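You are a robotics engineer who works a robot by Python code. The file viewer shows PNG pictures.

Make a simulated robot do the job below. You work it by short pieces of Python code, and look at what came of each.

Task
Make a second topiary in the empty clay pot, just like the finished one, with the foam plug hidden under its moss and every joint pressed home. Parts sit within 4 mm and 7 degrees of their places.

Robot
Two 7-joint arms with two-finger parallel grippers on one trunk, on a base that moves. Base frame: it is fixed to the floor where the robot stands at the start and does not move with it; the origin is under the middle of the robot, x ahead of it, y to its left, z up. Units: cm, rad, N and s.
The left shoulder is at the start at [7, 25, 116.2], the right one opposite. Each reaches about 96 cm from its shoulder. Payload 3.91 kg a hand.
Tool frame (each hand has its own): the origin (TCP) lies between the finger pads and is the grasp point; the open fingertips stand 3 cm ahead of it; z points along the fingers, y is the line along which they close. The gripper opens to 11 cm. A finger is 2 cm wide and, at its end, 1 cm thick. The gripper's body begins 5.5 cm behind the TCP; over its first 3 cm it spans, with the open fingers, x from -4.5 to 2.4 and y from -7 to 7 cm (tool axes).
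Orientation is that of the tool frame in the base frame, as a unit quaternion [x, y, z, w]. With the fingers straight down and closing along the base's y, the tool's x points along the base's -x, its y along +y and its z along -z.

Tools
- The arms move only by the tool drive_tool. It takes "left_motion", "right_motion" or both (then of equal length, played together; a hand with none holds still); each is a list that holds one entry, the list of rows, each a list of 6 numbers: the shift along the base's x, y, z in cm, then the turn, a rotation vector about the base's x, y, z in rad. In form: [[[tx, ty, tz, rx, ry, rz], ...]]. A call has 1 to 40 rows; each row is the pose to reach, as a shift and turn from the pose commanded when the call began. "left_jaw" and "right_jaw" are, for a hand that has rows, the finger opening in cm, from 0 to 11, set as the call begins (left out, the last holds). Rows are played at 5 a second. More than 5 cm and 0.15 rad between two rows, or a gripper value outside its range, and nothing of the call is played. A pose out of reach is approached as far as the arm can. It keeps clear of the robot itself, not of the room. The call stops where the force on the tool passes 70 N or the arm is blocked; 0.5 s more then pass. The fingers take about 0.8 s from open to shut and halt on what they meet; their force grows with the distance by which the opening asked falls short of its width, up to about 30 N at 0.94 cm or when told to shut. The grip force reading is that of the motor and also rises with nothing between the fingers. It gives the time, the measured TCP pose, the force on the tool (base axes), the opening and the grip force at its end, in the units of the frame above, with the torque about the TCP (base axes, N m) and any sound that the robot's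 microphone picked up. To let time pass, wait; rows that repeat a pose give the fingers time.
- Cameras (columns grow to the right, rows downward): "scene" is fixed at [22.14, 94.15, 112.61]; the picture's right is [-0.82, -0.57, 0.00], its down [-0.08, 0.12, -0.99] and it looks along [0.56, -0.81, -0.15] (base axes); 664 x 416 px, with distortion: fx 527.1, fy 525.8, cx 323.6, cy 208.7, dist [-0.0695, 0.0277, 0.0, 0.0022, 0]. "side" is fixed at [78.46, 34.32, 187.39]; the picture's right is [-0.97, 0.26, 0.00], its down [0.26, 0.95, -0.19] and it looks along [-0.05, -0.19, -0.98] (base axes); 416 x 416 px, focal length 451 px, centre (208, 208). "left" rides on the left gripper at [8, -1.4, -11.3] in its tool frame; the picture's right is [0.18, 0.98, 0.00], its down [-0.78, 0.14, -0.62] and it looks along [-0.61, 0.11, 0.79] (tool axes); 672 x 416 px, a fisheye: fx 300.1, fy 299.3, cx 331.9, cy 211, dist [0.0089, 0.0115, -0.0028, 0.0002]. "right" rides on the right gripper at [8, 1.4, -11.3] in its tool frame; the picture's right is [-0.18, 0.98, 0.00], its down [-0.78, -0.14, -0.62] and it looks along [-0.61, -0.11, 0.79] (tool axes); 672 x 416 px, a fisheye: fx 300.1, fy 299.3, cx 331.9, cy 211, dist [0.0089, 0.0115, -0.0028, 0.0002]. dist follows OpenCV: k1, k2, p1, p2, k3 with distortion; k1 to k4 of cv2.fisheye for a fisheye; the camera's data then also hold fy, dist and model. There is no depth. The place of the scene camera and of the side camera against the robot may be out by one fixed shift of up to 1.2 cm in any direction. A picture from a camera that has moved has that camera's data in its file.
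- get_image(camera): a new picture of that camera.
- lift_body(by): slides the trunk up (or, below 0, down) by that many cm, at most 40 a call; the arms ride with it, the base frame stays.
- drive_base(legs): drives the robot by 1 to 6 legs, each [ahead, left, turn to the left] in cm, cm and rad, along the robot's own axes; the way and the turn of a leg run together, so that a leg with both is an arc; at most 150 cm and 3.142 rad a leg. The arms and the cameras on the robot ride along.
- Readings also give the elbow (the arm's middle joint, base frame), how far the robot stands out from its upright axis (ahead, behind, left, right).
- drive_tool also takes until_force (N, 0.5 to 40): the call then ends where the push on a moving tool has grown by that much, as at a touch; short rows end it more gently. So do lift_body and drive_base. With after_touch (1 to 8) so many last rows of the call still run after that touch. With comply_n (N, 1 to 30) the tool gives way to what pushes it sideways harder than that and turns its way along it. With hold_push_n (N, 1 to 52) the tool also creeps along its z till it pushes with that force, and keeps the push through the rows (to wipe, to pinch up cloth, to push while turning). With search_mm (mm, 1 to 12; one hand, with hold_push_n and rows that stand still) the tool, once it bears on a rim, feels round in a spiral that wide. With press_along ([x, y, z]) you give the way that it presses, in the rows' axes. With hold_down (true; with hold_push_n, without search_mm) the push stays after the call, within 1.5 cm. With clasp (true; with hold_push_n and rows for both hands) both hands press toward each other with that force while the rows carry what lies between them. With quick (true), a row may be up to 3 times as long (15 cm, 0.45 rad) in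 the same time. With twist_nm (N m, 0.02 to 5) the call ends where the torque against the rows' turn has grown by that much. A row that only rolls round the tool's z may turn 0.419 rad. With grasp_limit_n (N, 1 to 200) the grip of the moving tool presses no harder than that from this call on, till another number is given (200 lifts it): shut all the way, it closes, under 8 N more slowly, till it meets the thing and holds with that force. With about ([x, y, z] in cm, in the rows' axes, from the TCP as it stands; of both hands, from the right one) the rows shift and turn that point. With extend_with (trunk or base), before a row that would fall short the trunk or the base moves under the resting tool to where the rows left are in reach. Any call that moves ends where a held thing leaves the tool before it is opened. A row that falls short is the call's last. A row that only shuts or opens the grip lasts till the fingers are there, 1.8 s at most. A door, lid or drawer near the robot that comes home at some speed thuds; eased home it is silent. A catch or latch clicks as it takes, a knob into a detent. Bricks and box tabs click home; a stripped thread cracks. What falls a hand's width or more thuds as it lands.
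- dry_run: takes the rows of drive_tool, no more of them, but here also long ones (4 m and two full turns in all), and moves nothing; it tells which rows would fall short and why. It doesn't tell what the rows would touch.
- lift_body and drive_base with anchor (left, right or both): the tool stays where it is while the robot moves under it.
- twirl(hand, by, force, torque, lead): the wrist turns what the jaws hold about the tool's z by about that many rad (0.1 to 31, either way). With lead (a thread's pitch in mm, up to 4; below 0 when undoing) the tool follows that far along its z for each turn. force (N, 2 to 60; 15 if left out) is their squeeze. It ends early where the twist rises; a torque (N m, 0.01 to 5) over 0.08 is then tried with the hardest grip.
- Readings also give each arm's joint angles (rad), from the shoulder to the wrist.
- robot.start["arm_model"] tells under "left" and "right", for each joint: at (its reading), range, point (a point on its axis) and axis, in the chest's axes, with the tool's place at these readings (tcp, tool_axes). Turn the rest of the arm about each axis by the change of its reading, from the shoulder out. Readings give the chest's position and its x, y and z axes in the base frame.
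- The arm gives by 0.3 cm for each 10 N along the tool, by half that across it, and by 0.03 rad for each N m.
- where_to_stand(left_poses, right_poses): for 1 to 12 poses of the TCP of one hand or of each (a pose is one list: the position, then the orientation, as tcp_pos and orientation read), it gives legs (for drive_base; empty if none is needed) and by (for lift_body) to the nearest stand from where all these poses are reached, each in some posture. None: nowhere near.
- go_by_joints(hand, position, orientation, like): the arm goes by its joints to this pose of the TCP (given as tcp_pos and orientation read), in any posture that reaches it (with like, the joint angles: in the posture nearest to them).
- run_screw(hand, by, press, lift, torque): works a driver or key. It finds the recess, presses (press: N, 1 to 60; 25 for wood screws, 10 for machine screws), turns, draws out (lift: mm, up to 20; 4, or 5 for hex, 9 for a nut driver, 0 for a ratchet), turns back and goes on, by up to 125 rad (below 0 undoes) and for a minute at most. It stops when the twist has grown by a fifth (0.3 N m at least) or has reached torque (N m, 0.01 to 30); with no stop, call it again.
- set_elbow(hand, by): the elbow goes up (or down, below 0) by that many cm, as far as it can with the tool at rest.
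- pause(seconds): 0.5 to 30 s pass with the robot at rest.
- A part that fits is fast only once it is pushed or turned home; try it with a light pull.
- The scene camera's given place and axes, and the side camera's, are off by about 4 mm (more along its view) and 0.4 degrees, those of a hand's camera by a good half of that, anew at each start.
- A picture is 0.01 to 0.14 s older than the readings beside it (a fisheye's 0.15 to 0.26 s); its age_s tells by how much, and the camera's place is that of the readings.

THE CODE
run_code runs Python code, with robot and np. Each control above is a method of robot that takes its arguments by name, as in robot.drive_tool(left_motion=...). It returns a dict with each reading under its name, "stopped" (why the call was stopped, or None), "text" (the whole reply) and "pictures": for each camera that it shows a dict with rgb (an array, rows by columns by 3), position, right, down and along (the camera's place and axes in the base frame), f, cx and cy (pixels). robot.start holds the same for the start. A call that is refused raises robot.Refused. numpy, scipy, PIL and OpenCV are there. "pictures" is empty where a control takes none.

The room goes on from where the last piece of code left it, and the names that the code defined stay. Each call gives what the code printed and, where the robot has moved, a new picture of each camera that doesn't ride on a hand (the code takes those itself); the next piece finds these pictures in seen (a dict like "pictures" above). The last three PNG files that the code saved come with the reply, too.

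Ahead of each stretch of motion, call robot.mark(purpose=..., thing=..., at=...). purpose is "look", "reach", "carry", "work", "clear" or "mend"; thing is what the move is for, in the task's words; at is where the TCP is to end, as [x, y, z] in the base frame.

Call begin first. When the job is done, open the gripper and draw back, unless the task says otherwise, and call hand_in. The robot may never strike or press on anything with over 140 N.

Request:
begin()

```text
The code runs in /workdir/runs/start0.
time_s: 0.0
left_tcp_pos: [47.72, 36.32, 109.17]
left_orientation: [0.0, 1.0, 0.0, -0.001]
left_wrist_force: [0.4, 0.3, 0.6]
left_torque: [-0.02, 0.02, -0.02]
left_grip_width: 10.98
left_finger_force: 0.1
left_joint angles: [1.295, 1.143, -0.88, 2.047, 1.67, -2.009, 0.887]
left_elbow: [24.38, 60.93, 112.31]
right_tcp_pos: [49.16, -9.45, 105.8]
right_orientation: [0.0, 1.0, -0.002, -0.001]
right_wrist_force: [-0.3, -0.4, -1.3]
right_torque: [-0.01, 0.01, 0.0]
right_grip_width: 11.02
right_finger_force: 0.1
right_joint angles: [1.553, 0.567, -1.306, 1.99, -1.482, 1.81, -1.71]
right_elbow: [41.84, -44.84, 116.0]
trunk travel left (down, up): [-59.7, 34.3]
robot x, y, heading: [0.02, -0.27, 0.003]
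stands out: [53.7, 29.0, 69.2, 52.3]
chest position: [0.46, 0.13, 116.17]
chest axes: [[1.0, 0.0, -0.0036], [0.0, 1.0, -0.0009], [0.0036, 0.0009, 1.0]]
at 0 s; pictures: scene, side
```

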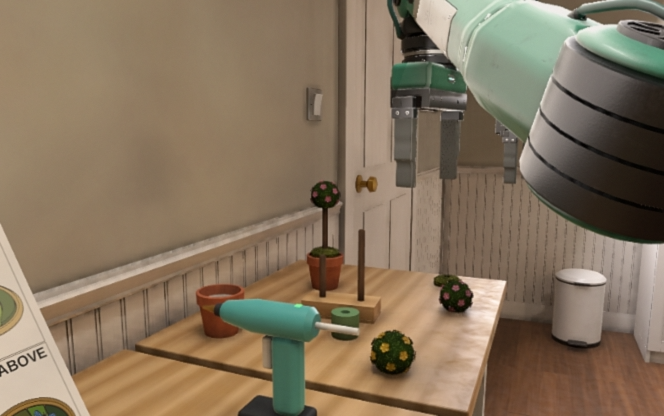

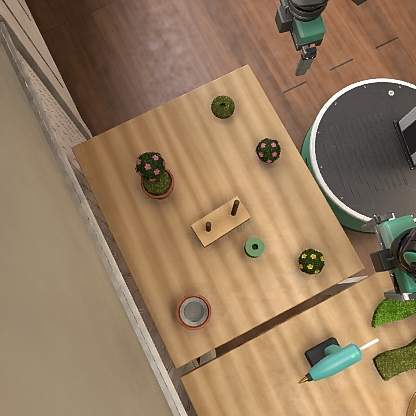

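```python
from PIL import Image
import cv2
print(robot.start.keys())
P={}
for c in ["scene","side","left","right"]:
    r=robot.get_image(camera=c)
    P[c]=r["pictures"][c]
    print(c,{k:v for k,v in P[c].items() if k!='rgb'})
def save(a,name,s=1):
    im=Image.fromarray(np.array(a).astype(np.uint8))
    if s!=1: im=im.resize((int(im.width*s),int(im.height*s)),Image.BICUBIC)
    im.save(name)
save(P['left']['rgb'],'l.png',1.5);save(P['right']['rgb'],'r.png',1.5);save(P['side']['rgb'],'s.png',3)
print(robot.start["arm_model"])
```

```text
dict_keys(['stopped', 'text', 'time_s', 'left_tcp_pos', 'left_orientation', 'left_wrist_force', 'left_torque', 'left_grip_width', 'left_finger_force', 'left_joint angles', 'left_elbow', 'right_tcp_pos', 'right_orientation', 'right_wrist_force', 'right_torque', 'right_grip_width', 'right_finger_force', 'right_joint angles', 'right_elbow', 'trunk travel left (down, up)', 'robot x, y, heading', 'stands out', 'chest position', 'chest axes', 'pictures', 'arm_model'])
scene {'position': array([ 22.14,  94.15, 112.61]), 'right': array([-0.8222, -0.5693,  0.    ]), 'down': array([-0.0828,  0.1196, -0.9894]), 'along': array([ 0.5632, -0.8134, -0.1454]), 'f': 527.1, 'cx': 323.6, 'cy': 208.7, 'fy': 525.8, 'dist': array([-0.0695,  0.0277,  0.    ,  0.0022,  0.    ]), 'model': 'radial', 'age_s': 0.069}
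side {'position': array([ 78.46,  34.32, 187.39]), 'right': array([-0.9655,  0.2605,  0.    ]), 'down': array([ 0.2555,  0.947 , -0.1949]), 'along': array([-0.0508, -0.1882, -0.9808]), 'f': 451.1, 'cx': 208.0, 'cy': 208.0, 'age_s': 0.129}
left {'position': array([ 39.83,  34.73, 120.59]), 'right': array([-0.1768,  0.9843, -0.0012]), 'down': array([0.7761, 0.1401, 0.6149]), 'along': array([ 0.6054,  0.1078, -0.7886]), 'f': 300.1, 'cx': 331.9, 'cy': 211.0, 'fy': 299.3, 'dist': array([ 0.0089,  0.0115, -0.0028,  0.0002]), 'model': 'fisheye', 'age_s': 0.199}
right {'position': array([ 41.14,  -8.14, 117.2 ]), 'right': array([ 0.1783,  0.984 , -0.0016]), 'down': array([ 0.776 , -0.1396,  0.6151]), 'along': array([ 0.605 , -0.1109, -0.7884]), 'f': 300.1, 'cx': 331.9, 'cy': 211.0, 'fy': 299.3, 'dist': array([ 0.0089,  0.0115, -0.0028,  0.0002]), 'model': 'fisheye', 'age_s': 0.216}
{'left': {'at': [1.29451, 1.14284, -0.88052, 2.04657, 1.67063, -2.00975, 0.88593], 'range': [[-1.15192, 2.96706], [-0.40143, 2.56563], [-2.56563, 2.56563], [0.03491, 2.51327], [-2.86234, 2.86234], [-2.00713, 2.00713], [-3.00197, 3.00197]], 'point': [[6.58, 17.33, 0.07], [6.58, 24.89, 0.08], [11.38, 35.81, -1.25], [24.26, 60.65, -3.51], [32.49, 53.67, 1.75], [46.84, 36.02, 12.51], [46.87, 36.02, 7.01]], 'axis': [[0.0, -1.0, -0.0009], [0.2694, -0.0009, 0.963], [-0.3996, -0.9099, 0.1109], [0.3503, -0.2634, -0.8988], [-0.57, 0.7015, -0.4278], [-0.7744, -0.6326, -0.0055], [-0.0063, -0.0011, 1.0]], 'slides': [False, False, False, False, False, False, False], 'tcp': [46.96, 36.04, -6.49], 'tool_axes': [[-1.0, -0.0001, -0.0063], [-0.0001, 1.0, 0.0011], [0.0063, 0.0011, -1.0]]}, 'right': {'at': [1.55317, 0.56688, -1.30516, 1.98915, -1.48144, 1.8106, -1.71025], 'range': [[-1.15192, 2.96706], [-0.40143, 2.56563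], [-2.56563, 2.56563], [0.03491, 2.51327], [-2.86234, 2.86234], [-2.00713, 2.00713], [-3.00197, 3.00197]], 'point': [[6.58, -17.55, 0.04], [6.58, -25.11, 0.03], [16.7, -31.55, -0.11], [41.36, -44.96, 0.05], [44.92, -33.89, 3.07], [48.29, -9.7, 9.08], [48.33, -9.69, 3.58]], 'axis': [[0.0, -1.0, -0.0009], [-0.014, 0.0009, -0.9999], [0.8435, -0.537, -0.0123], [-0.1275, -0.2224, 0.9666], [0.1342, 0.9617, 0.2389], [-0.9902, 0.1397, -0.0062], [0.0063, 0.0007, -1.0]], 'slides': [False, False, False, False, False, False, False], 'tcp': [48.41, -9.68, -9.92], 'tool_axes': [[-1.0, 0.0008, -0.0063], [0.0007, 1.0, 0.0007], [0.0063, 0.0007, -1.0]]}}
at 0 s; pictures: l.png, r.png, s.png
```

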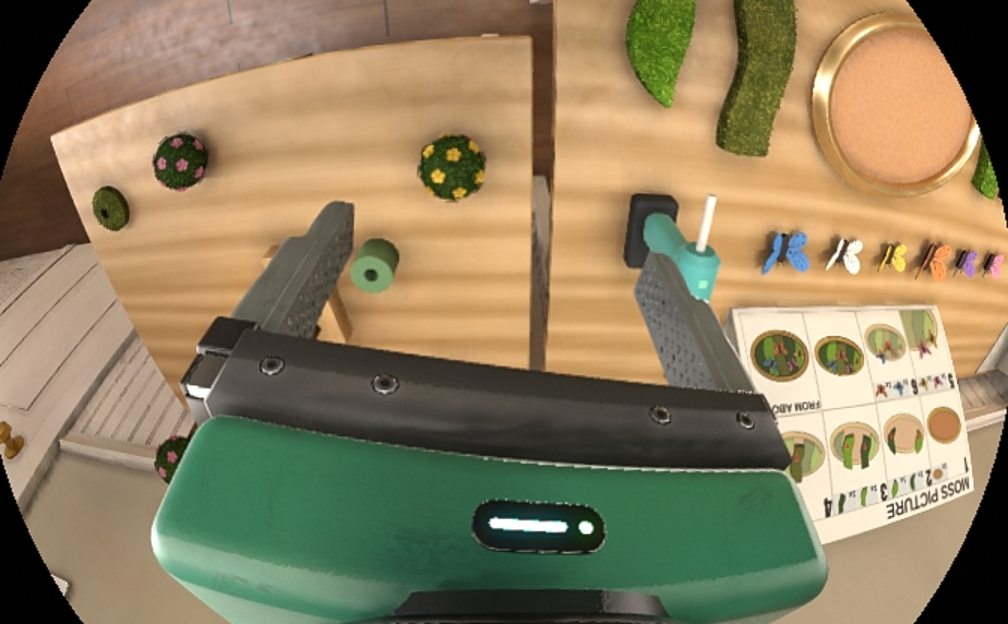

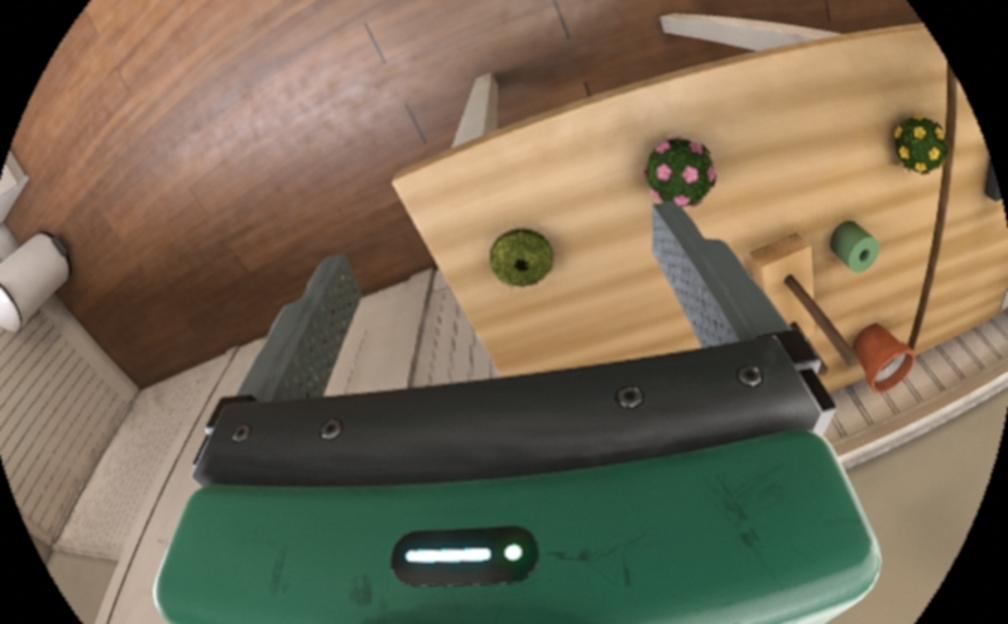

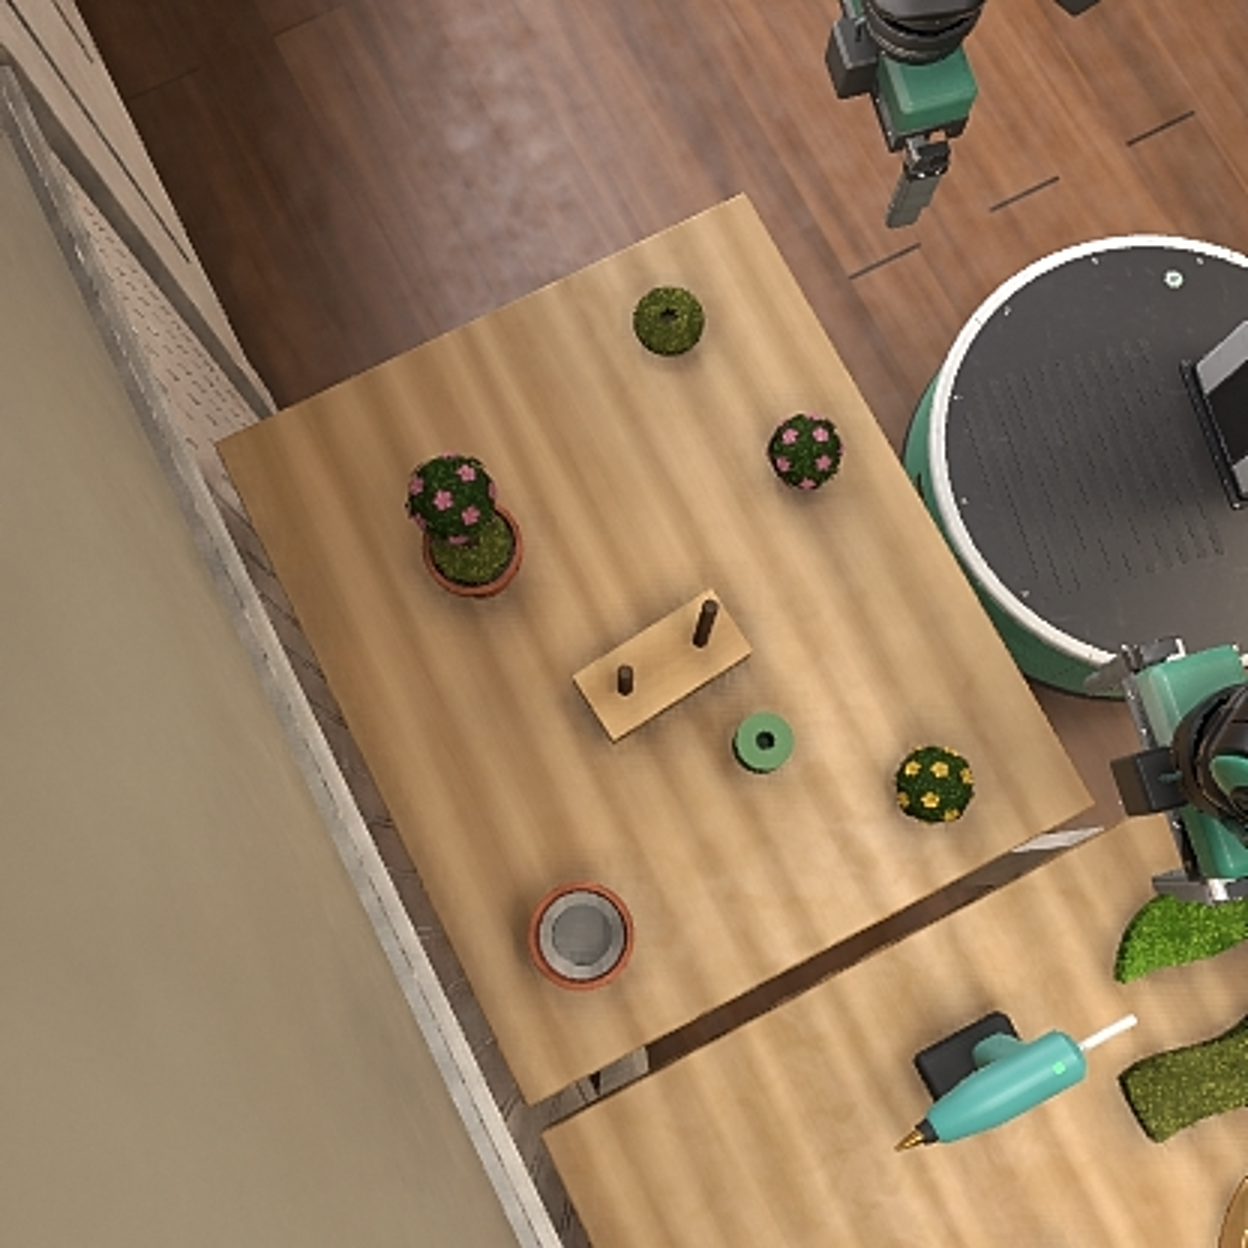

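```python
from scipy.spatial.transform import Rotation as Rot
from scipy.optimize import least_squares
def KD(c):
    K=np.array([[c['f'],0,c['cx']],[0,c.get('fy',c['f']),c['cy']],[0,0,1.]])
    return K,c.get('dist',None),c.get('model',None)
def RC(c):
    M=np.array([c['right'],c['down'],c['along']],float)
    U,S,Vt=np.linalg.svd(M); return U@Vt
def proj(c,X):
    X=np.atleast_2d(np.array(X,float)); K,D,m=KD(c)
    Y=(X-c['position'])@RC(c).T
    if m=='fisheye':
        r=np.hypot(Y[:,0],Y[:,1]); th=np.arctan2(r,Y[:,2])
        td=th*(1+D[0]*th**2+D[1]*th**4+D[2]*th**6+D[3]*th**8)
        s=td/np.maximum(r,1e-9)
        return np.c_[K[0,0]*Y[:,0]*s+K[0,2],K[1,1]*Y[:,1]*s+K[1,2]]
    p,_=cv2.projectPoints(Y.reshape(-1,1,3),np.zeros(3),np.zeros(3),K,np.array(D,float) if D is not None else np.zeros(5))
    return p.reshape(-1,2)
def ray(c,uv):
    uv=np.atleast_2d(np.array(uv,float)); K,D,m=KD(c)
    if m=='fisheye':
        x=(uv[:,0]-K[0,2])/K[0,0]; y=(uv[:,1]-K[1,2])/K[1,1]; td=np.hypot(x,y); th=td.copy()
        for i in range(20):
            th=th-(th*(1+D[0]*th**2+D[1]*th**4+D[2]*th**6+D[3]*th**8)-td)/(1+3*D[0]*th**2+5*D[1]*th**4+7*D[2]*th**6+9*D[3]*th**8)
        s=np.sin(th)/np.maximum(td,1e-9); d=np.c_[x*s,y*s,np.cos(th)]
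    else:
        n=cv2.undistortPoints(uv.reshape(-1,1,2),K,np.array(D,float) if D is not None else np.zeros(5)).reshape(-1,2)
        d=np.c_[n,np.ones(len(n))]; d/=np.linalg.norm(d,axis=1)[:,None]
    return d@RC(c)
def onz(c,uv,z):
    d=ray(c,uv); t=(z-c['position'][2])/d[:,2]
    return np.squeeze(c['position']+d*t[:,None])
def tri(obs):
    A=np.zeros((3,3));b=np.zeros(3)
    for c,uv in obs:
        d=ray(c,uv)[0]; M=np.eye(3)-np.outer(d,d); A+=M;b+=M@c['position']
    X=np.linalg.solve(A,b)
    return X,[np.round(proj(c,X)[0]-uv,1) for c,uv in obs]
from PIL import ImageDraw
def crop(c,box,s,name=None,pts=None,grid=10,gamma=1.0):
    x0,y0,x1,y1=box
    a=np.array(c['rgb']).astype(float)
    if gamma!=1: a=255*(a/255)**gamma
    im=Image.fromarray(a.astype(np.uint8)).crop(box).resize(((x1-x0)*s,(y1-y0)*s),Image.BICUBIC)
    d=ImageDraw.Draw(im)
    if grid:
        for x in range((x0//grid+1)*grid,x1,grid):
            X=(x-x0+.5)*s; d.line([X,0,X,6],fill=(255,255,0)); d.text((X-8,8),str(x),fill=(255,255,0))
        for y in range((y0//grid+1)*grid,y1,grid):
            Y=(y-y0+.5)*s; d.line([0,Y,6,Y],fill=(255,255,0)); d.text((8,Y-5),str(y),fill=(255,255,0))
    if pts is not None:
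        for p in pts:
            X=(p[0]-x0+.5)*s;Y=(p[1]-y0+.5)*s; d.ellipse([X-1,Y-1,X+1,Y+1],fill=(0,255,255))
    if name: im.save(name)
    return im
crop(P['scene'],(290,170,400,345),7,'a.png',gamma=.7)
crop(P['scene'],(180,260,490,390),4,'b.png',gamma=.7)
crop(P['side'],(165,185,285,340),8,'c.png')
```

```text
at 0 s; pictures: a.png, b.png, c.png
```

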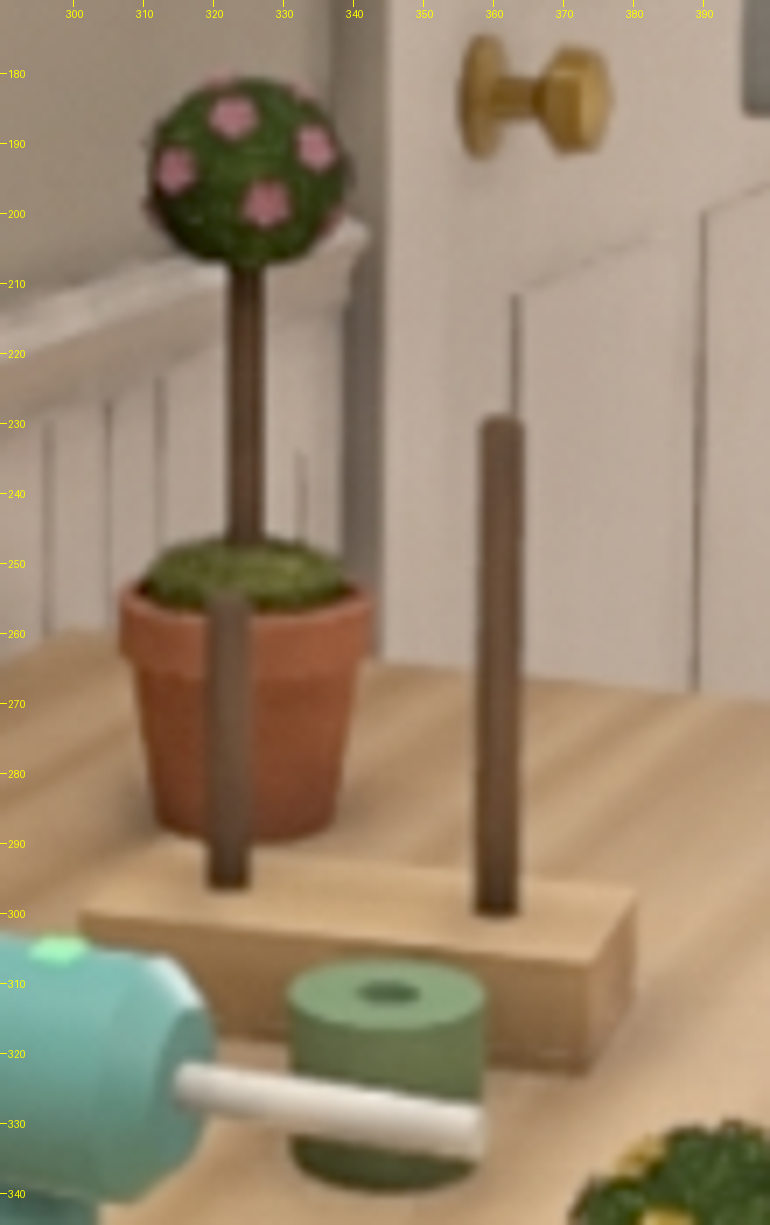

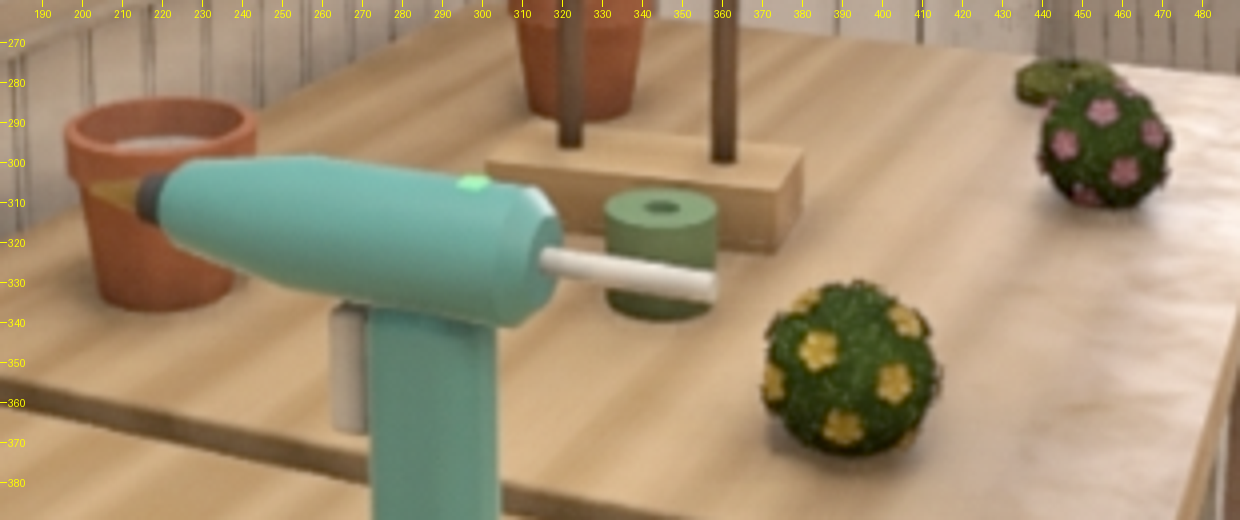

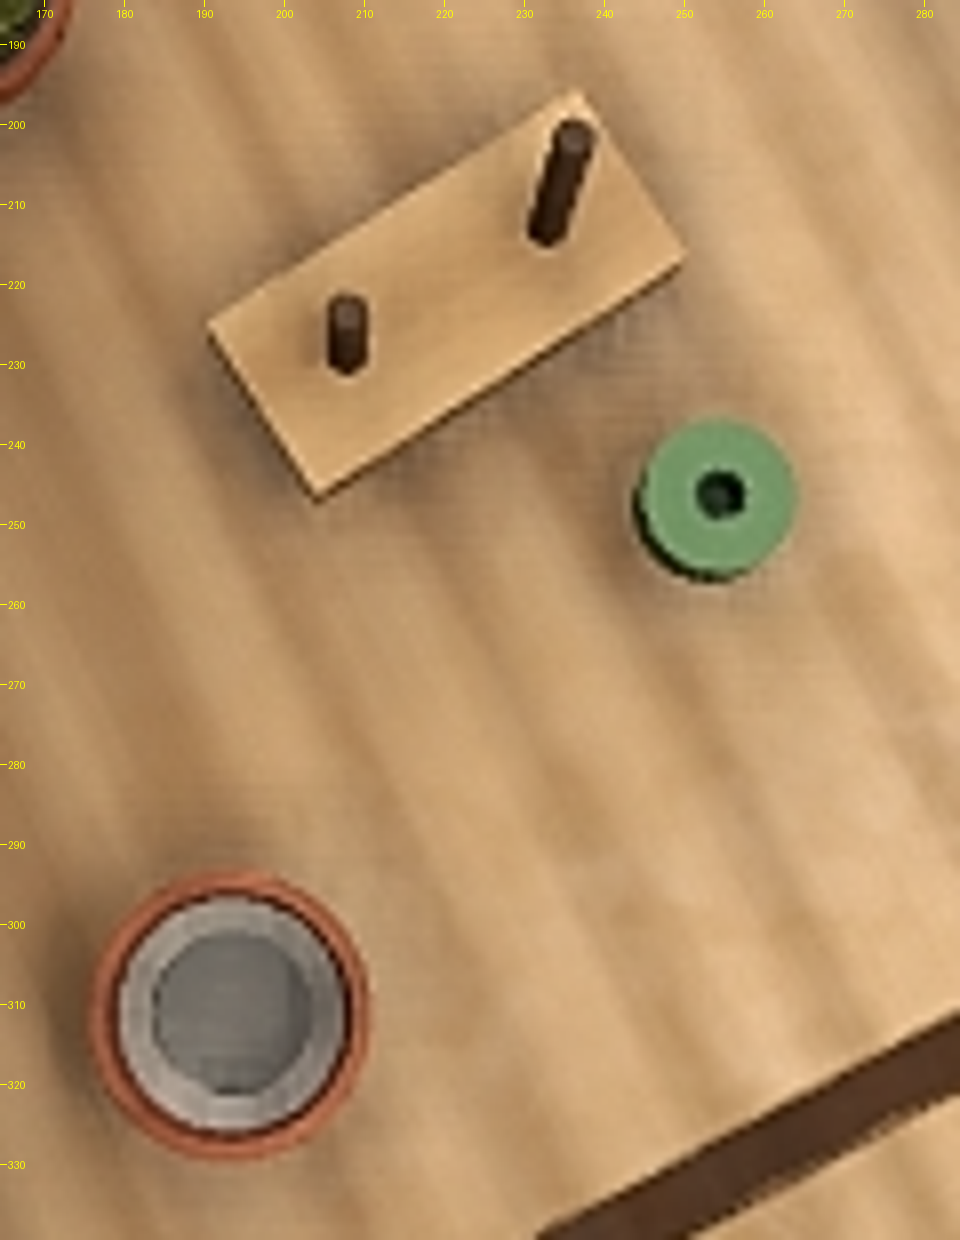

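```python
crop(P['left'],(20,10,380,250),4,'a.png',grid=20)
crop(P['right'],(480,60,660,280),6,'b.png')
crop(P['right'],(250,70,500,260),5,'c.png')
```

```text
at 0 s; pictures: a.png, b.png, c.png
```

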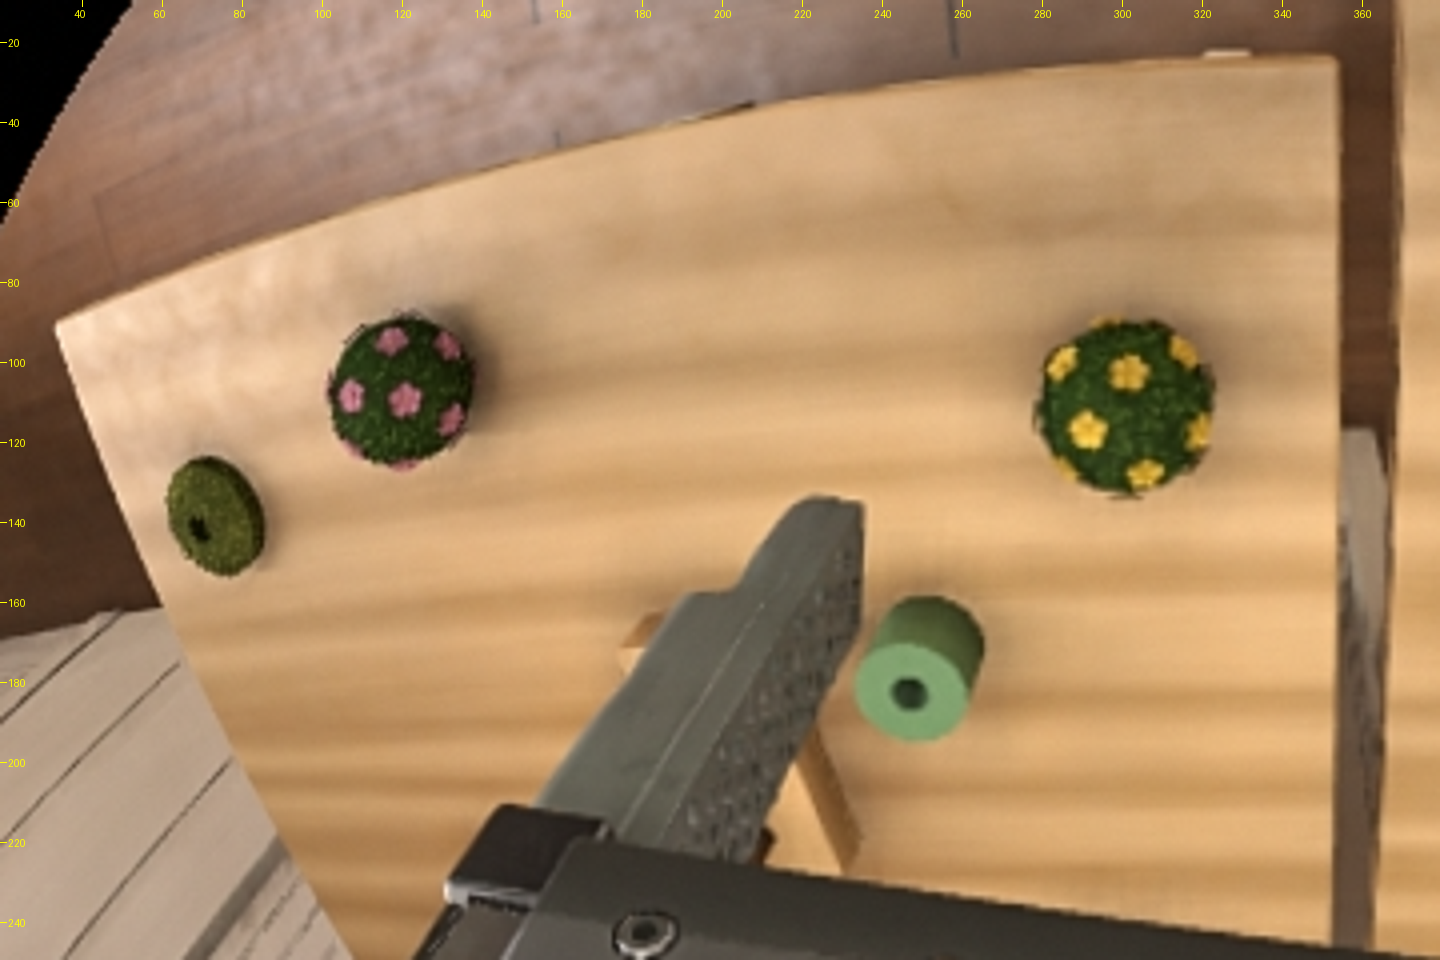

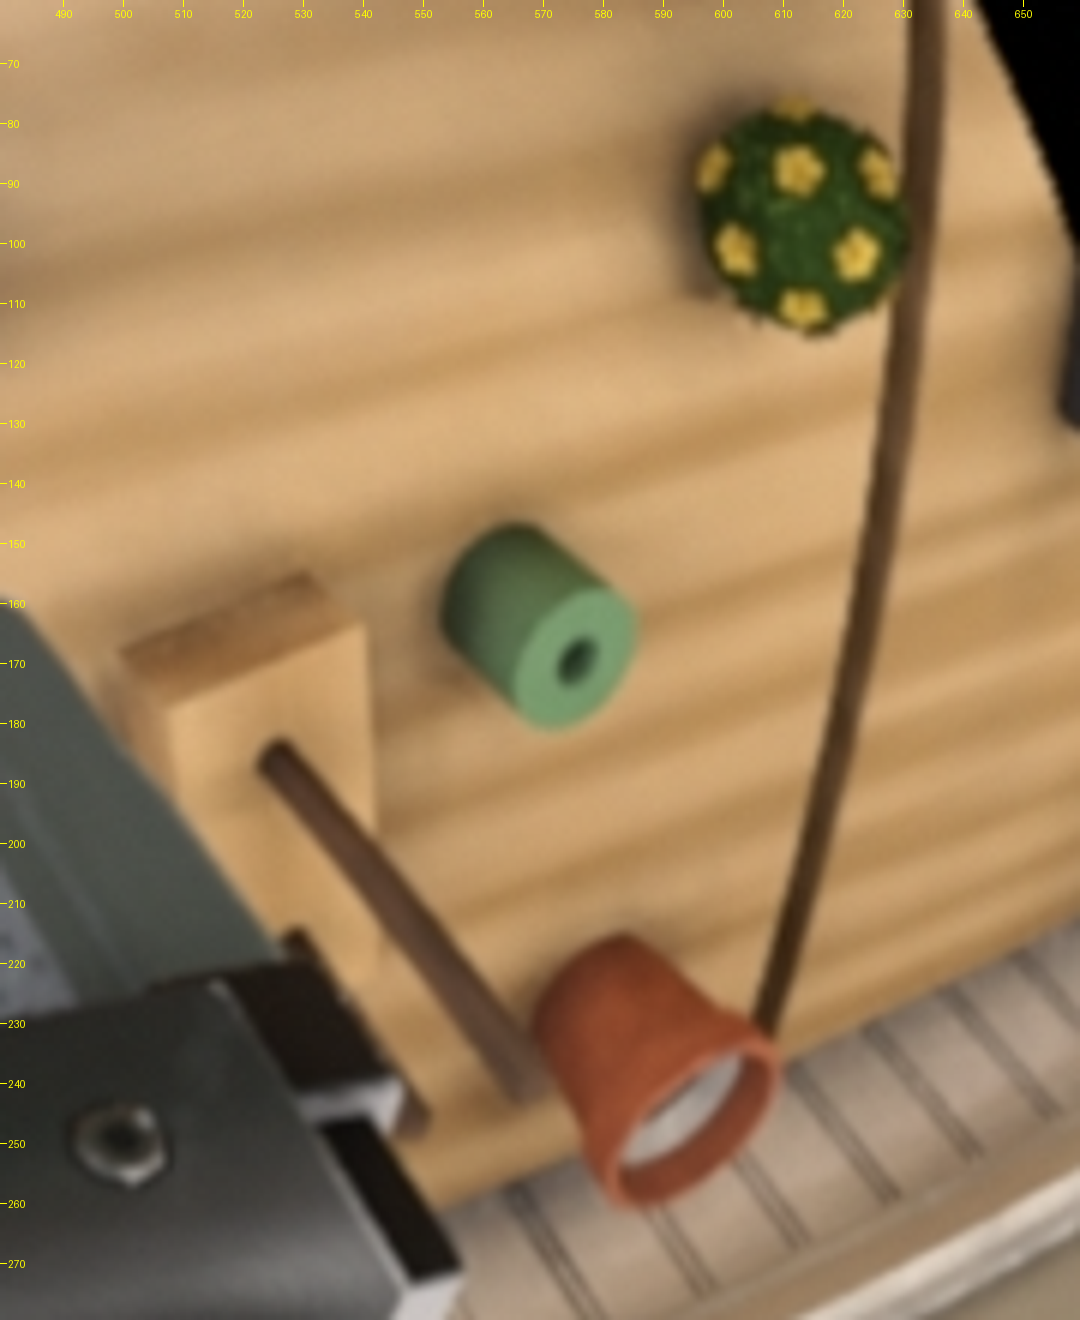

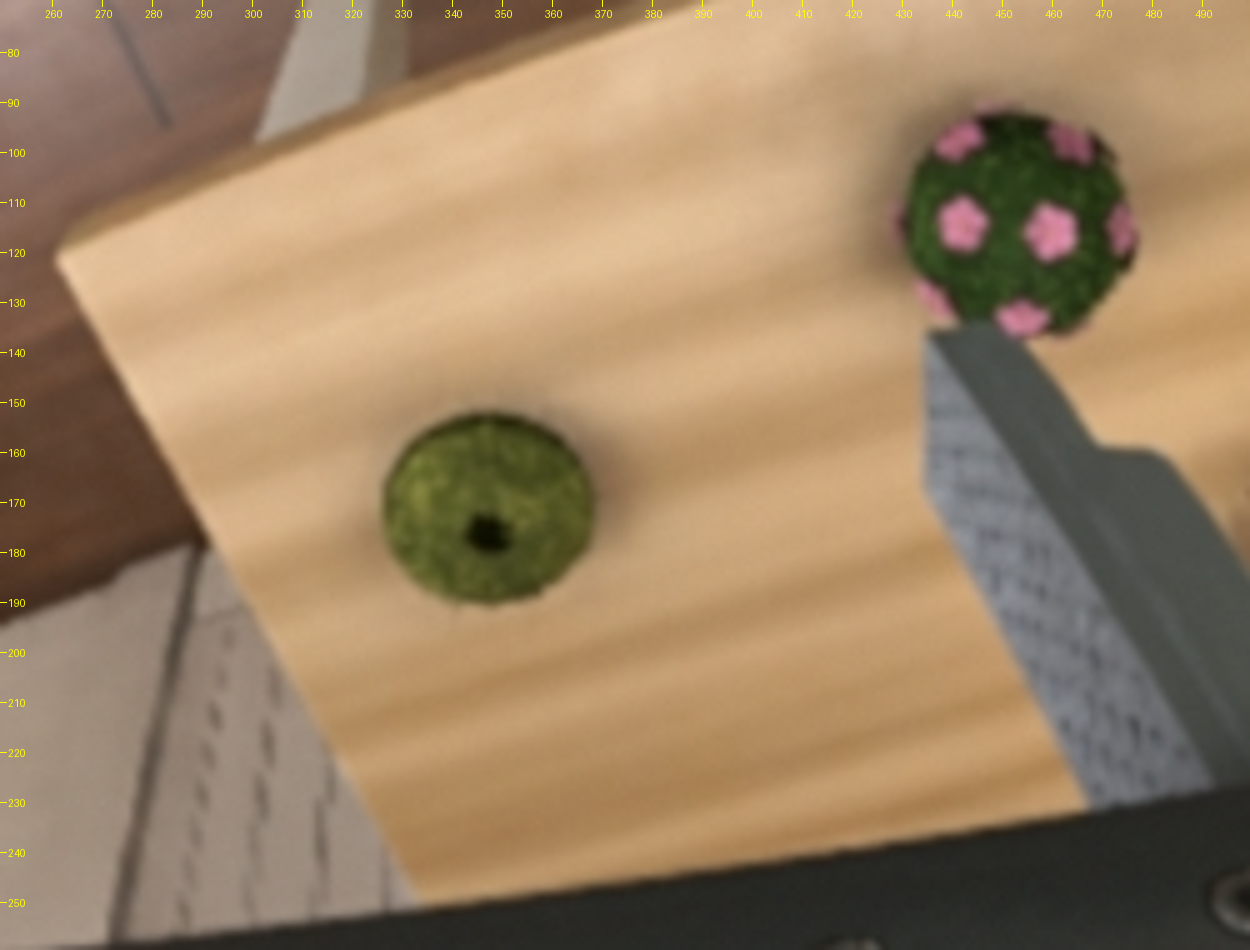

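```python
crop(P['side'],(60,55,300,210),6,'a.png',gamma=.8)
crop(P['side'],(160,230,380,390),6,'b.png')
crop(P['scene'],(420,250,520,330),10,'c.png',gamma=.7)
```

```text
at 0 s; pictures: a.png, b.png, c.png
```

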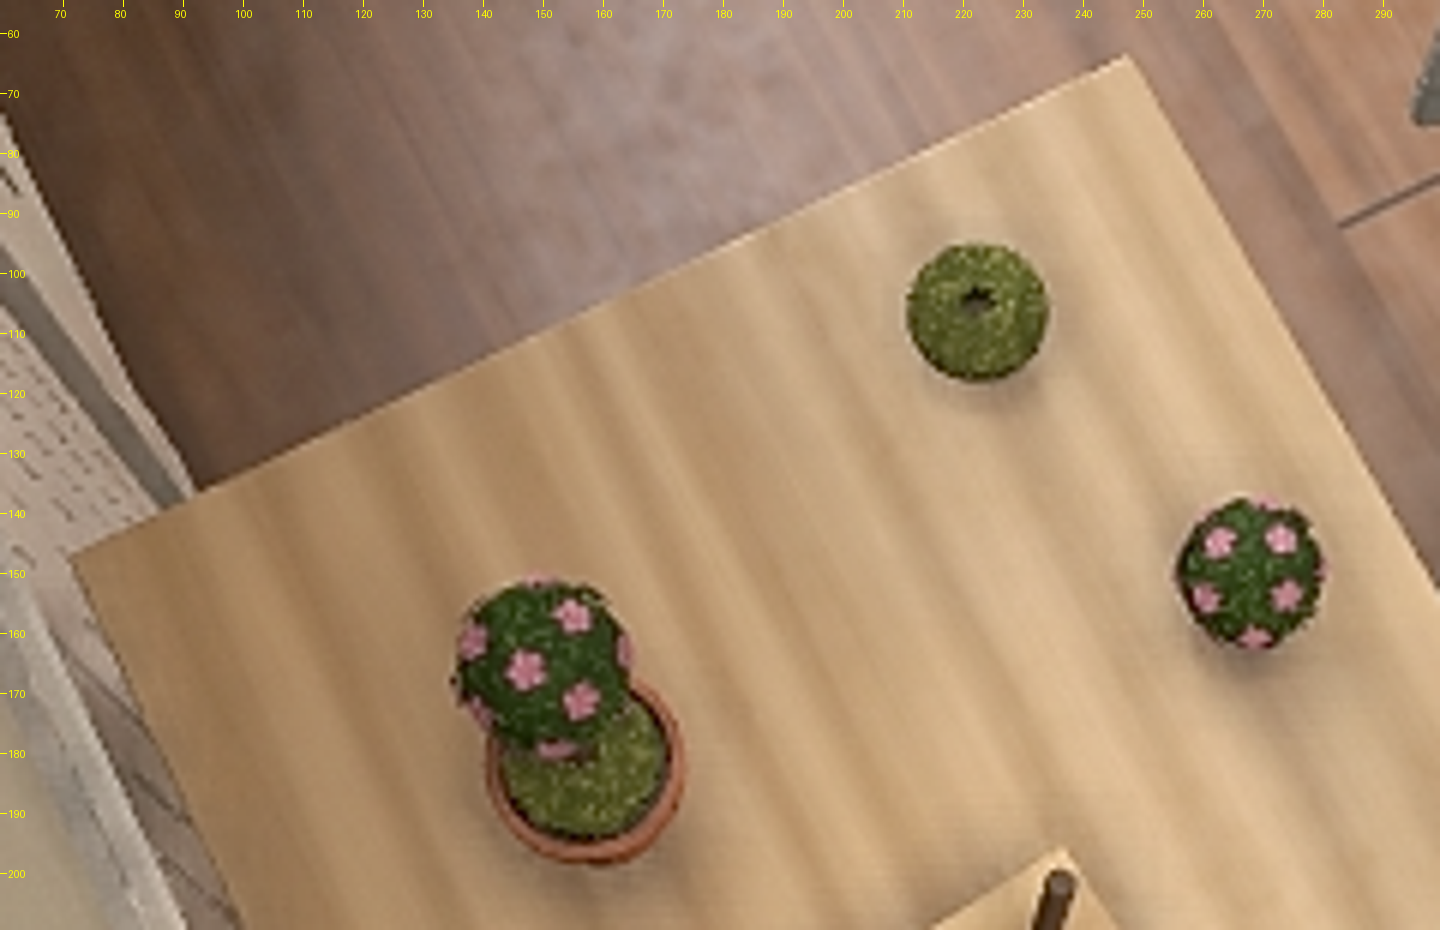

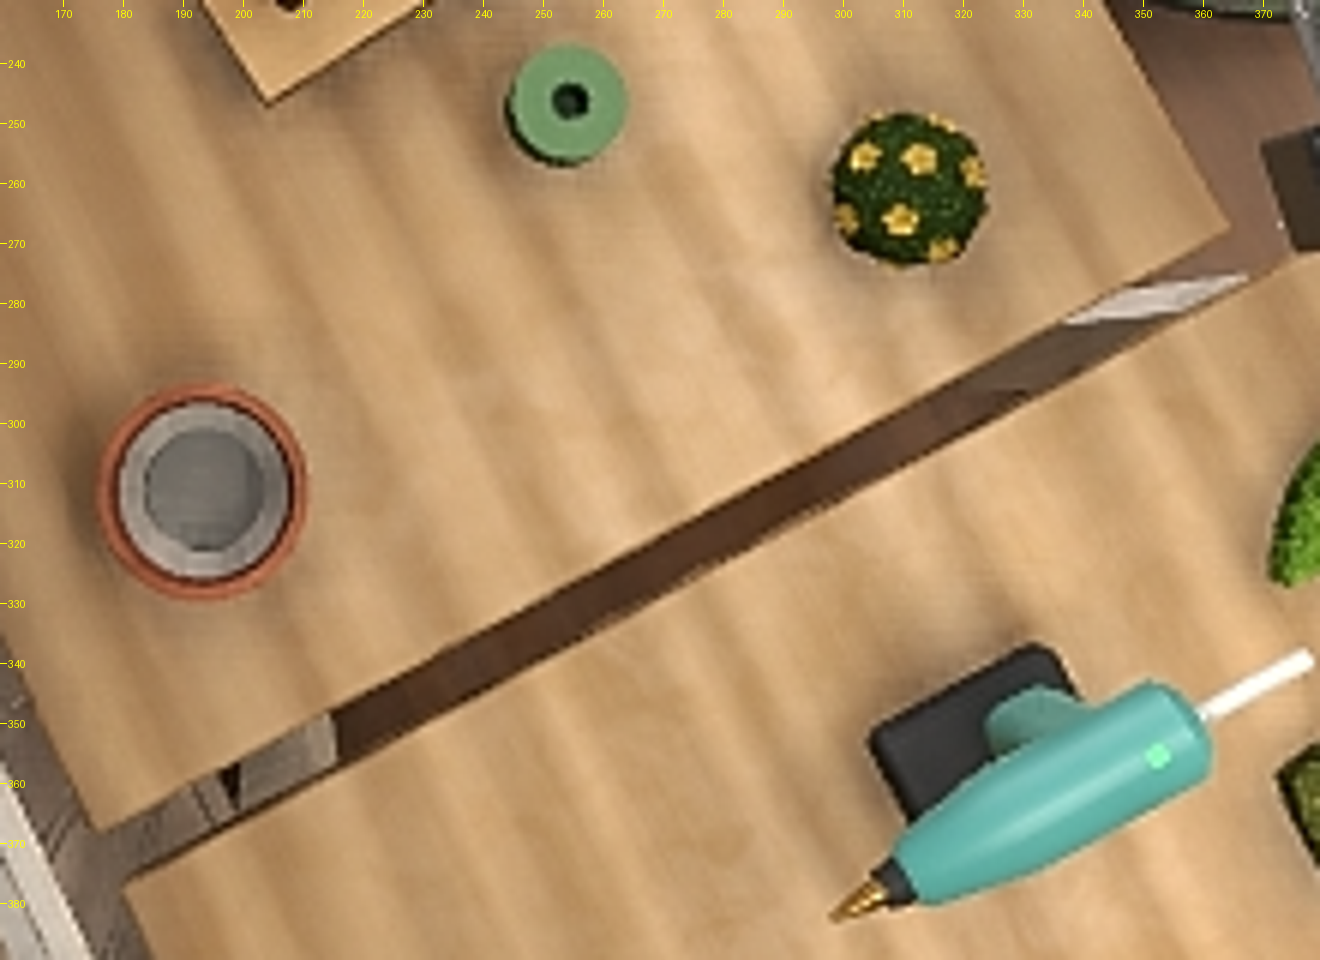

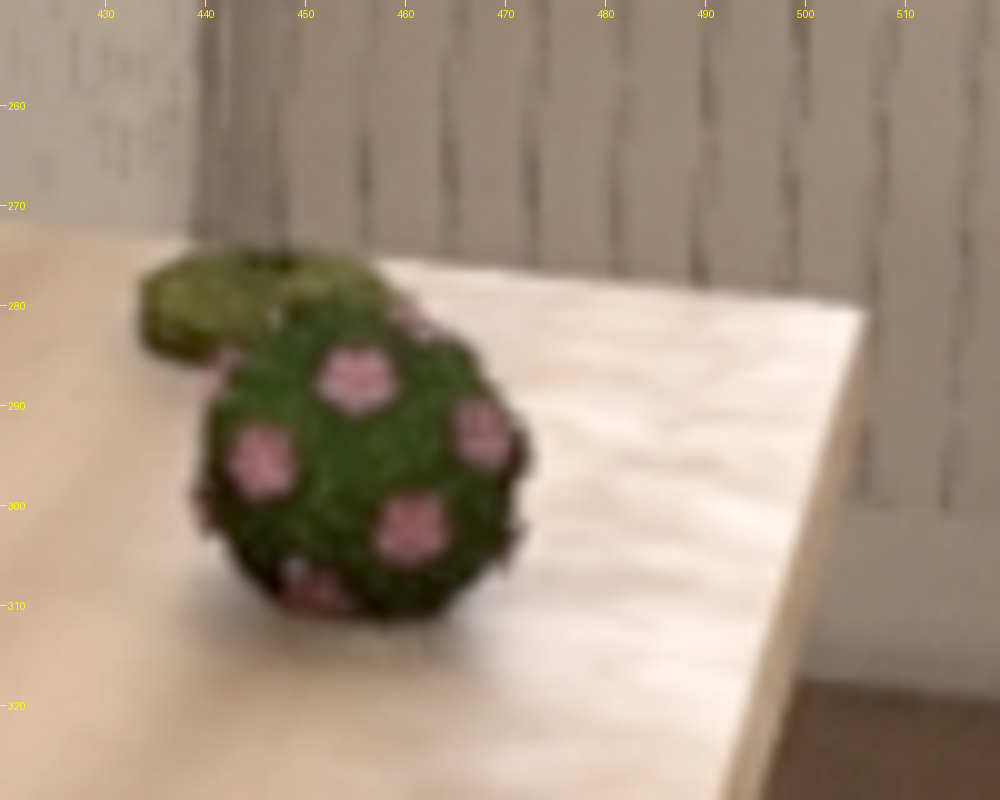

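```python
OBS={
'plugtop':{'scene':(344.7,311.3),'side':(254.4,246.3),'left':(247.0,182.6),'right':(575.5,169.4)},
'pink':{'scene':(455.5,296.0),'side':(267.8,150.0),'left':(120.0,107.0),'right':(452.8,114.6)},
'yellow':{'scene':(391.8,351.8),'side':(310.8,261.0),'left':(301.2,110.8),'right':(613.6,96.3)},
'mosshole':{'scene':(446.2,275.5),'side':(222.3,104.2),'left':(69.3,141.6),'right':(346.9,176.2)},
'c1':{'scene':(505.9,280.5),'side':(247.4,63.7),'left':(33.2,90.8),'right':(260.6,121.2)},
'c2':{'side':(364.5,267.4),'left':(353.6,23.8)},
'longtop':{'scene':(361.2,229.5),'side':(236.2,201.6),'right':(567.2,240.0)},
'longbase':{'scene':(360.2,299.6),'side':(232.8,213.0),'right':(525.5,185.8)},
'shorttop':{'scene':(322.3,254.6),'side':(207.9,223.2)},
'shortbase':{'scene':(322.0,295.8),'side':(207.8,228.9)},
'pot':{'scene':(219.6,290.6),'side':(193.3,311.3),'right':(595.5,245.8)},
'ball0':{'scene':(324.7,194.2),'side':(150.0,165.8)},
'pot0':{'scene':(324.6,254.6),'side':(157.0,182.2)},
'b1':{'scene':(380.3,296.8),'side':(236.5,195.6),'right':(507.5,177.5)},
'b2':{'scene':(373.8,306.8),'side':(250.4,216.3),'right':(540.2,163.2)},
'b3':{'scene':(300.6,299.7),'side':(204.0,246.5)},
}
for k,o in OBS.items():
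    X,e=tri([(P[c],uv) for c,uv in o.items()]); print(k,X.round(2),e)
def adj(c,p):
    c=dict(c); R=Rot.from_rotvec(p[3:]).as_matrix()
    c['position']=c['position']+p[:3]
    for k in('right','down','along'): c[k]=R@c[k]
    return c
cams=['scene','side','left','right']; keys=list(OBS)
X0=np.array([tri([(P[c],uv) for c,uv in OBS[k].items()])[0] for k in keys])
def res(v):
    r=[]
    cs={c:adj(P[c],v[6*i:6*i+6]) for i,c in enumerate(cams)}
    X=v[24:].reshape(-1,3)
    for j,k in enumerate(keys):
        for c,uv in OBS[k].items(): r+=list((proj(cs[c],X[j])[0]-uv)/0.5)
    for i,c in enumerate(cams):
        r+=list(v[6*i:6*i+3]/(0.6 if i<2 else .2))+list(v[6*i+3:6*i+6]/(0.006 if i<2 else .0035))
    return np.array(r)
s=least_squares(res,np.r_[np.zeros(24),X0.ravel()])
print(s.cost,s.x[:24].reshape(4,6).round(4))
CADJ={c:s.x[6*i:6*i+6] for i,c in enumerate(cams)}
W={k:s.x[24:].reshape(-1,3)[j] for j,k in enumerate(keys)}
for k in W: print(k,W[k].round(2))
A={c:adj(P[c],CADJ[c]) for c in cams}
```

```text
plugtop [65.03 26.24 84.22] [array([0.3, 0.5]), array([1. , 1.1]), array([-1.5,  1.4]), array([-0.8, -0. ])]
pink [55.15  4.51 82.69] [array([-1.1,  0.8]), array([0.9, 1.2]), array([-2.7,  0.7]), array([-0.9, -0.3])]
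yellow [53.26 32.81 82.81] [array([ 0.1, -0.5]), array([0.9, 1.2]), array([-1.5,  0.6]), array([-1. , -0.3])]
mosshole [ 62.6  -10.11  81.9 ] [array([-0.3,  1.3]), array([0.7, 1.4]), array([-2.3,  1.3]), array([-0.9,  0.1])]
c1 [ 53.   -20.13  79.96] [array([-1.8,  1.1]), array([0.7, 1.1]), array([-2.4,  0.4]), array([-1.2, -0.7])]
c2 [40.93 37.41 80.21] [array([0.5, 0.9]), array([-1.8, -0.2])]
longtop [67.59 17.08 95.8 ] [array([0.2, 0.4]), array([0.7, 0.4]), array([-0.7,  1.4])]
longbase [67.63 17.18 83.35] [array([-0.1, -0.2]), array([0.7, 0.5]), array([-1. ,  0.6])]
shorttop [74.38 19.06 90.9 ] [array([ 0.2, -0. ]), array([-0.1,  0.1])]
shortbase [74.42 19.14 83.28] [array([ 0.1, -0. ]), array([-0.,  0.])]
pot [82.14 36.59 87.2 ] [array([1.1, 0.5]), array([1. , 1.2]), array([-0.9,  1.5])]
ball0 [82.91  6.08 99.88] [array([-0.3,  0. ]), array([ 0.2, -0.2])]
pot0 [82.91  6.19 87.22] [array([-0.4,  0.1]), array([ 0.2, -0.3])]
b1 [65.65 13.45 83.28] [array([-0. , -0.5]), array([0.8, 0.8]), array([-1.5,  0.6])]
b2 [63.83 19.07 83.33] [array([-0. , -0.4]), array([0.9, 0.7]), array([-1.4,  0.8])]
b3 [76.36 22.89 83.2 ] [array([ 0.3, -0. ]), array([-0.1,  0.2])]
8.791008928215895 [[ 2.306e-01 -4.412e-01 -9.770e-02  4.000e-03  5.100e-03  3.700e-03]
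 [-3.170e-02  3.137e-01  1.160e-02  2.000e-03 -6.000e-04  1.400e-03]
 [-3.700e-03  7.610e-02  1.861e-01 -1.600e-03 -1.000e-03  1.000e-04]
 [-1.840e-02 -6.190e-02 -1.765e-01 -1.700e-03 -4.000e-04 -1.800e-03]]
plugtop [65.2  26.39 83.85]
pink [55.29  4.56 82.33]
yellow [53.38 33.   82.46]
mosshole [ 62.79 -10.15  81.48]
c1 [ 53.16 -20.19  79.59]
c2 [40.95 37.68 80.07]
longtop [67.75 17.34 95.31]
longbase [67.79 17.41 82.83]
shorttop [74.4  19.47 90.4 ]
shortbase [74.43 19.56 82.83]
pot [82.27 36.85 86.75]
ball0 [83.04  6.39 99.2 ]
pot0 [83.    6.53 86.6 ]
b1 [65.81 13.69 82.75]
b2 [63.94 19.34 82.83]
b3 [76.36 23.32 82.75]
at 0 s; pictures: none, as the robot has not moved
```

```python
def circ(c,r,z=None,n=60):
    t=np.linspace(0,2*np.pi,n,endpoint=False)
    return np.c_[c[0]+r*np.cos(t),c[1]+r*np.sin(t),np.full(n,c[2] if z is None else z)]
def sph(cam,c,r,n=60):
    d=np.array(c)-cam['position']; L=np.linalg.norm(d); d/=L
    u=np.cross(d,[0.1,0.2,1]);u/=np.linalg.norm(u);v=np.cross(d,u)
    t=np.linspace(0,2*np.pi,n,endpoint=False); rr=r*np.sqrt(1-(r/L)**2)
    return np.array(c)-d*r*r/L+rr*(np.outer(np.cos(t),u)+np.outer(np.sin(t),v))
ZT=79.7
def model(cam):
    L=[circ(W['pot'],3.9),circ(W['pot'],3.35),circ(W['pot'],3.2,84.6),circ(W['pot'],2.3,84.6),circ(W['pot'],2.9,ZT),
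       circ(W['plugtop'],2.25),circ(W['plugtop'],2.25,ZT),circ(W['plugtop'],.7,n=20),
       circ(W['pot0'],3.9),circ(W['pot0'],3.0,87.1),circ(W['pot0'],.7,88.0,20),circ(W['pot0'],2.9,ZT),
       circ(W['mosshole'],3.0,ZT),circ(W['mosshole'],3.0,ZT+.9),circ(W['mosshole'],.7,n=20),
       sph(cam,W['pink'],3),sph(cam,W['ball0'],3)]
    return proj(cam,np.vstack(L))
crop(A['scene'],(185,170,365,345),7,'a.png',pts=model(A['scene']),gamma=.7)
crop(A['right'],(320,80,620,270),5,'b.png',pts=model(A['right']))
crop(A['side'],(130,85,290,335),5,'c.png',pts=model(A['side']))
for z in (20,25,30,35):
    pts=onz(A['side'],[(310,145),(380,79),(325,195),(330,100),(360,220)],z)
    s=least_squares(lambda v:np.hypot(pts[:,0]-v[0],pts[:,1]-v[1])-v[2],[0,0,25]); print(z,s.x)
```

```text
20 [-3.02289592 -0.89062159 30.04142112]
25 [-0.59008902  0.17042961 29.1441352 ]
30 [ 1.8427181   1.23148062 28.24684912]
35 [ 4.2755251   2.29253168 27.34956312]
at 0 s; pictures: a.png, b.png, c.png
```

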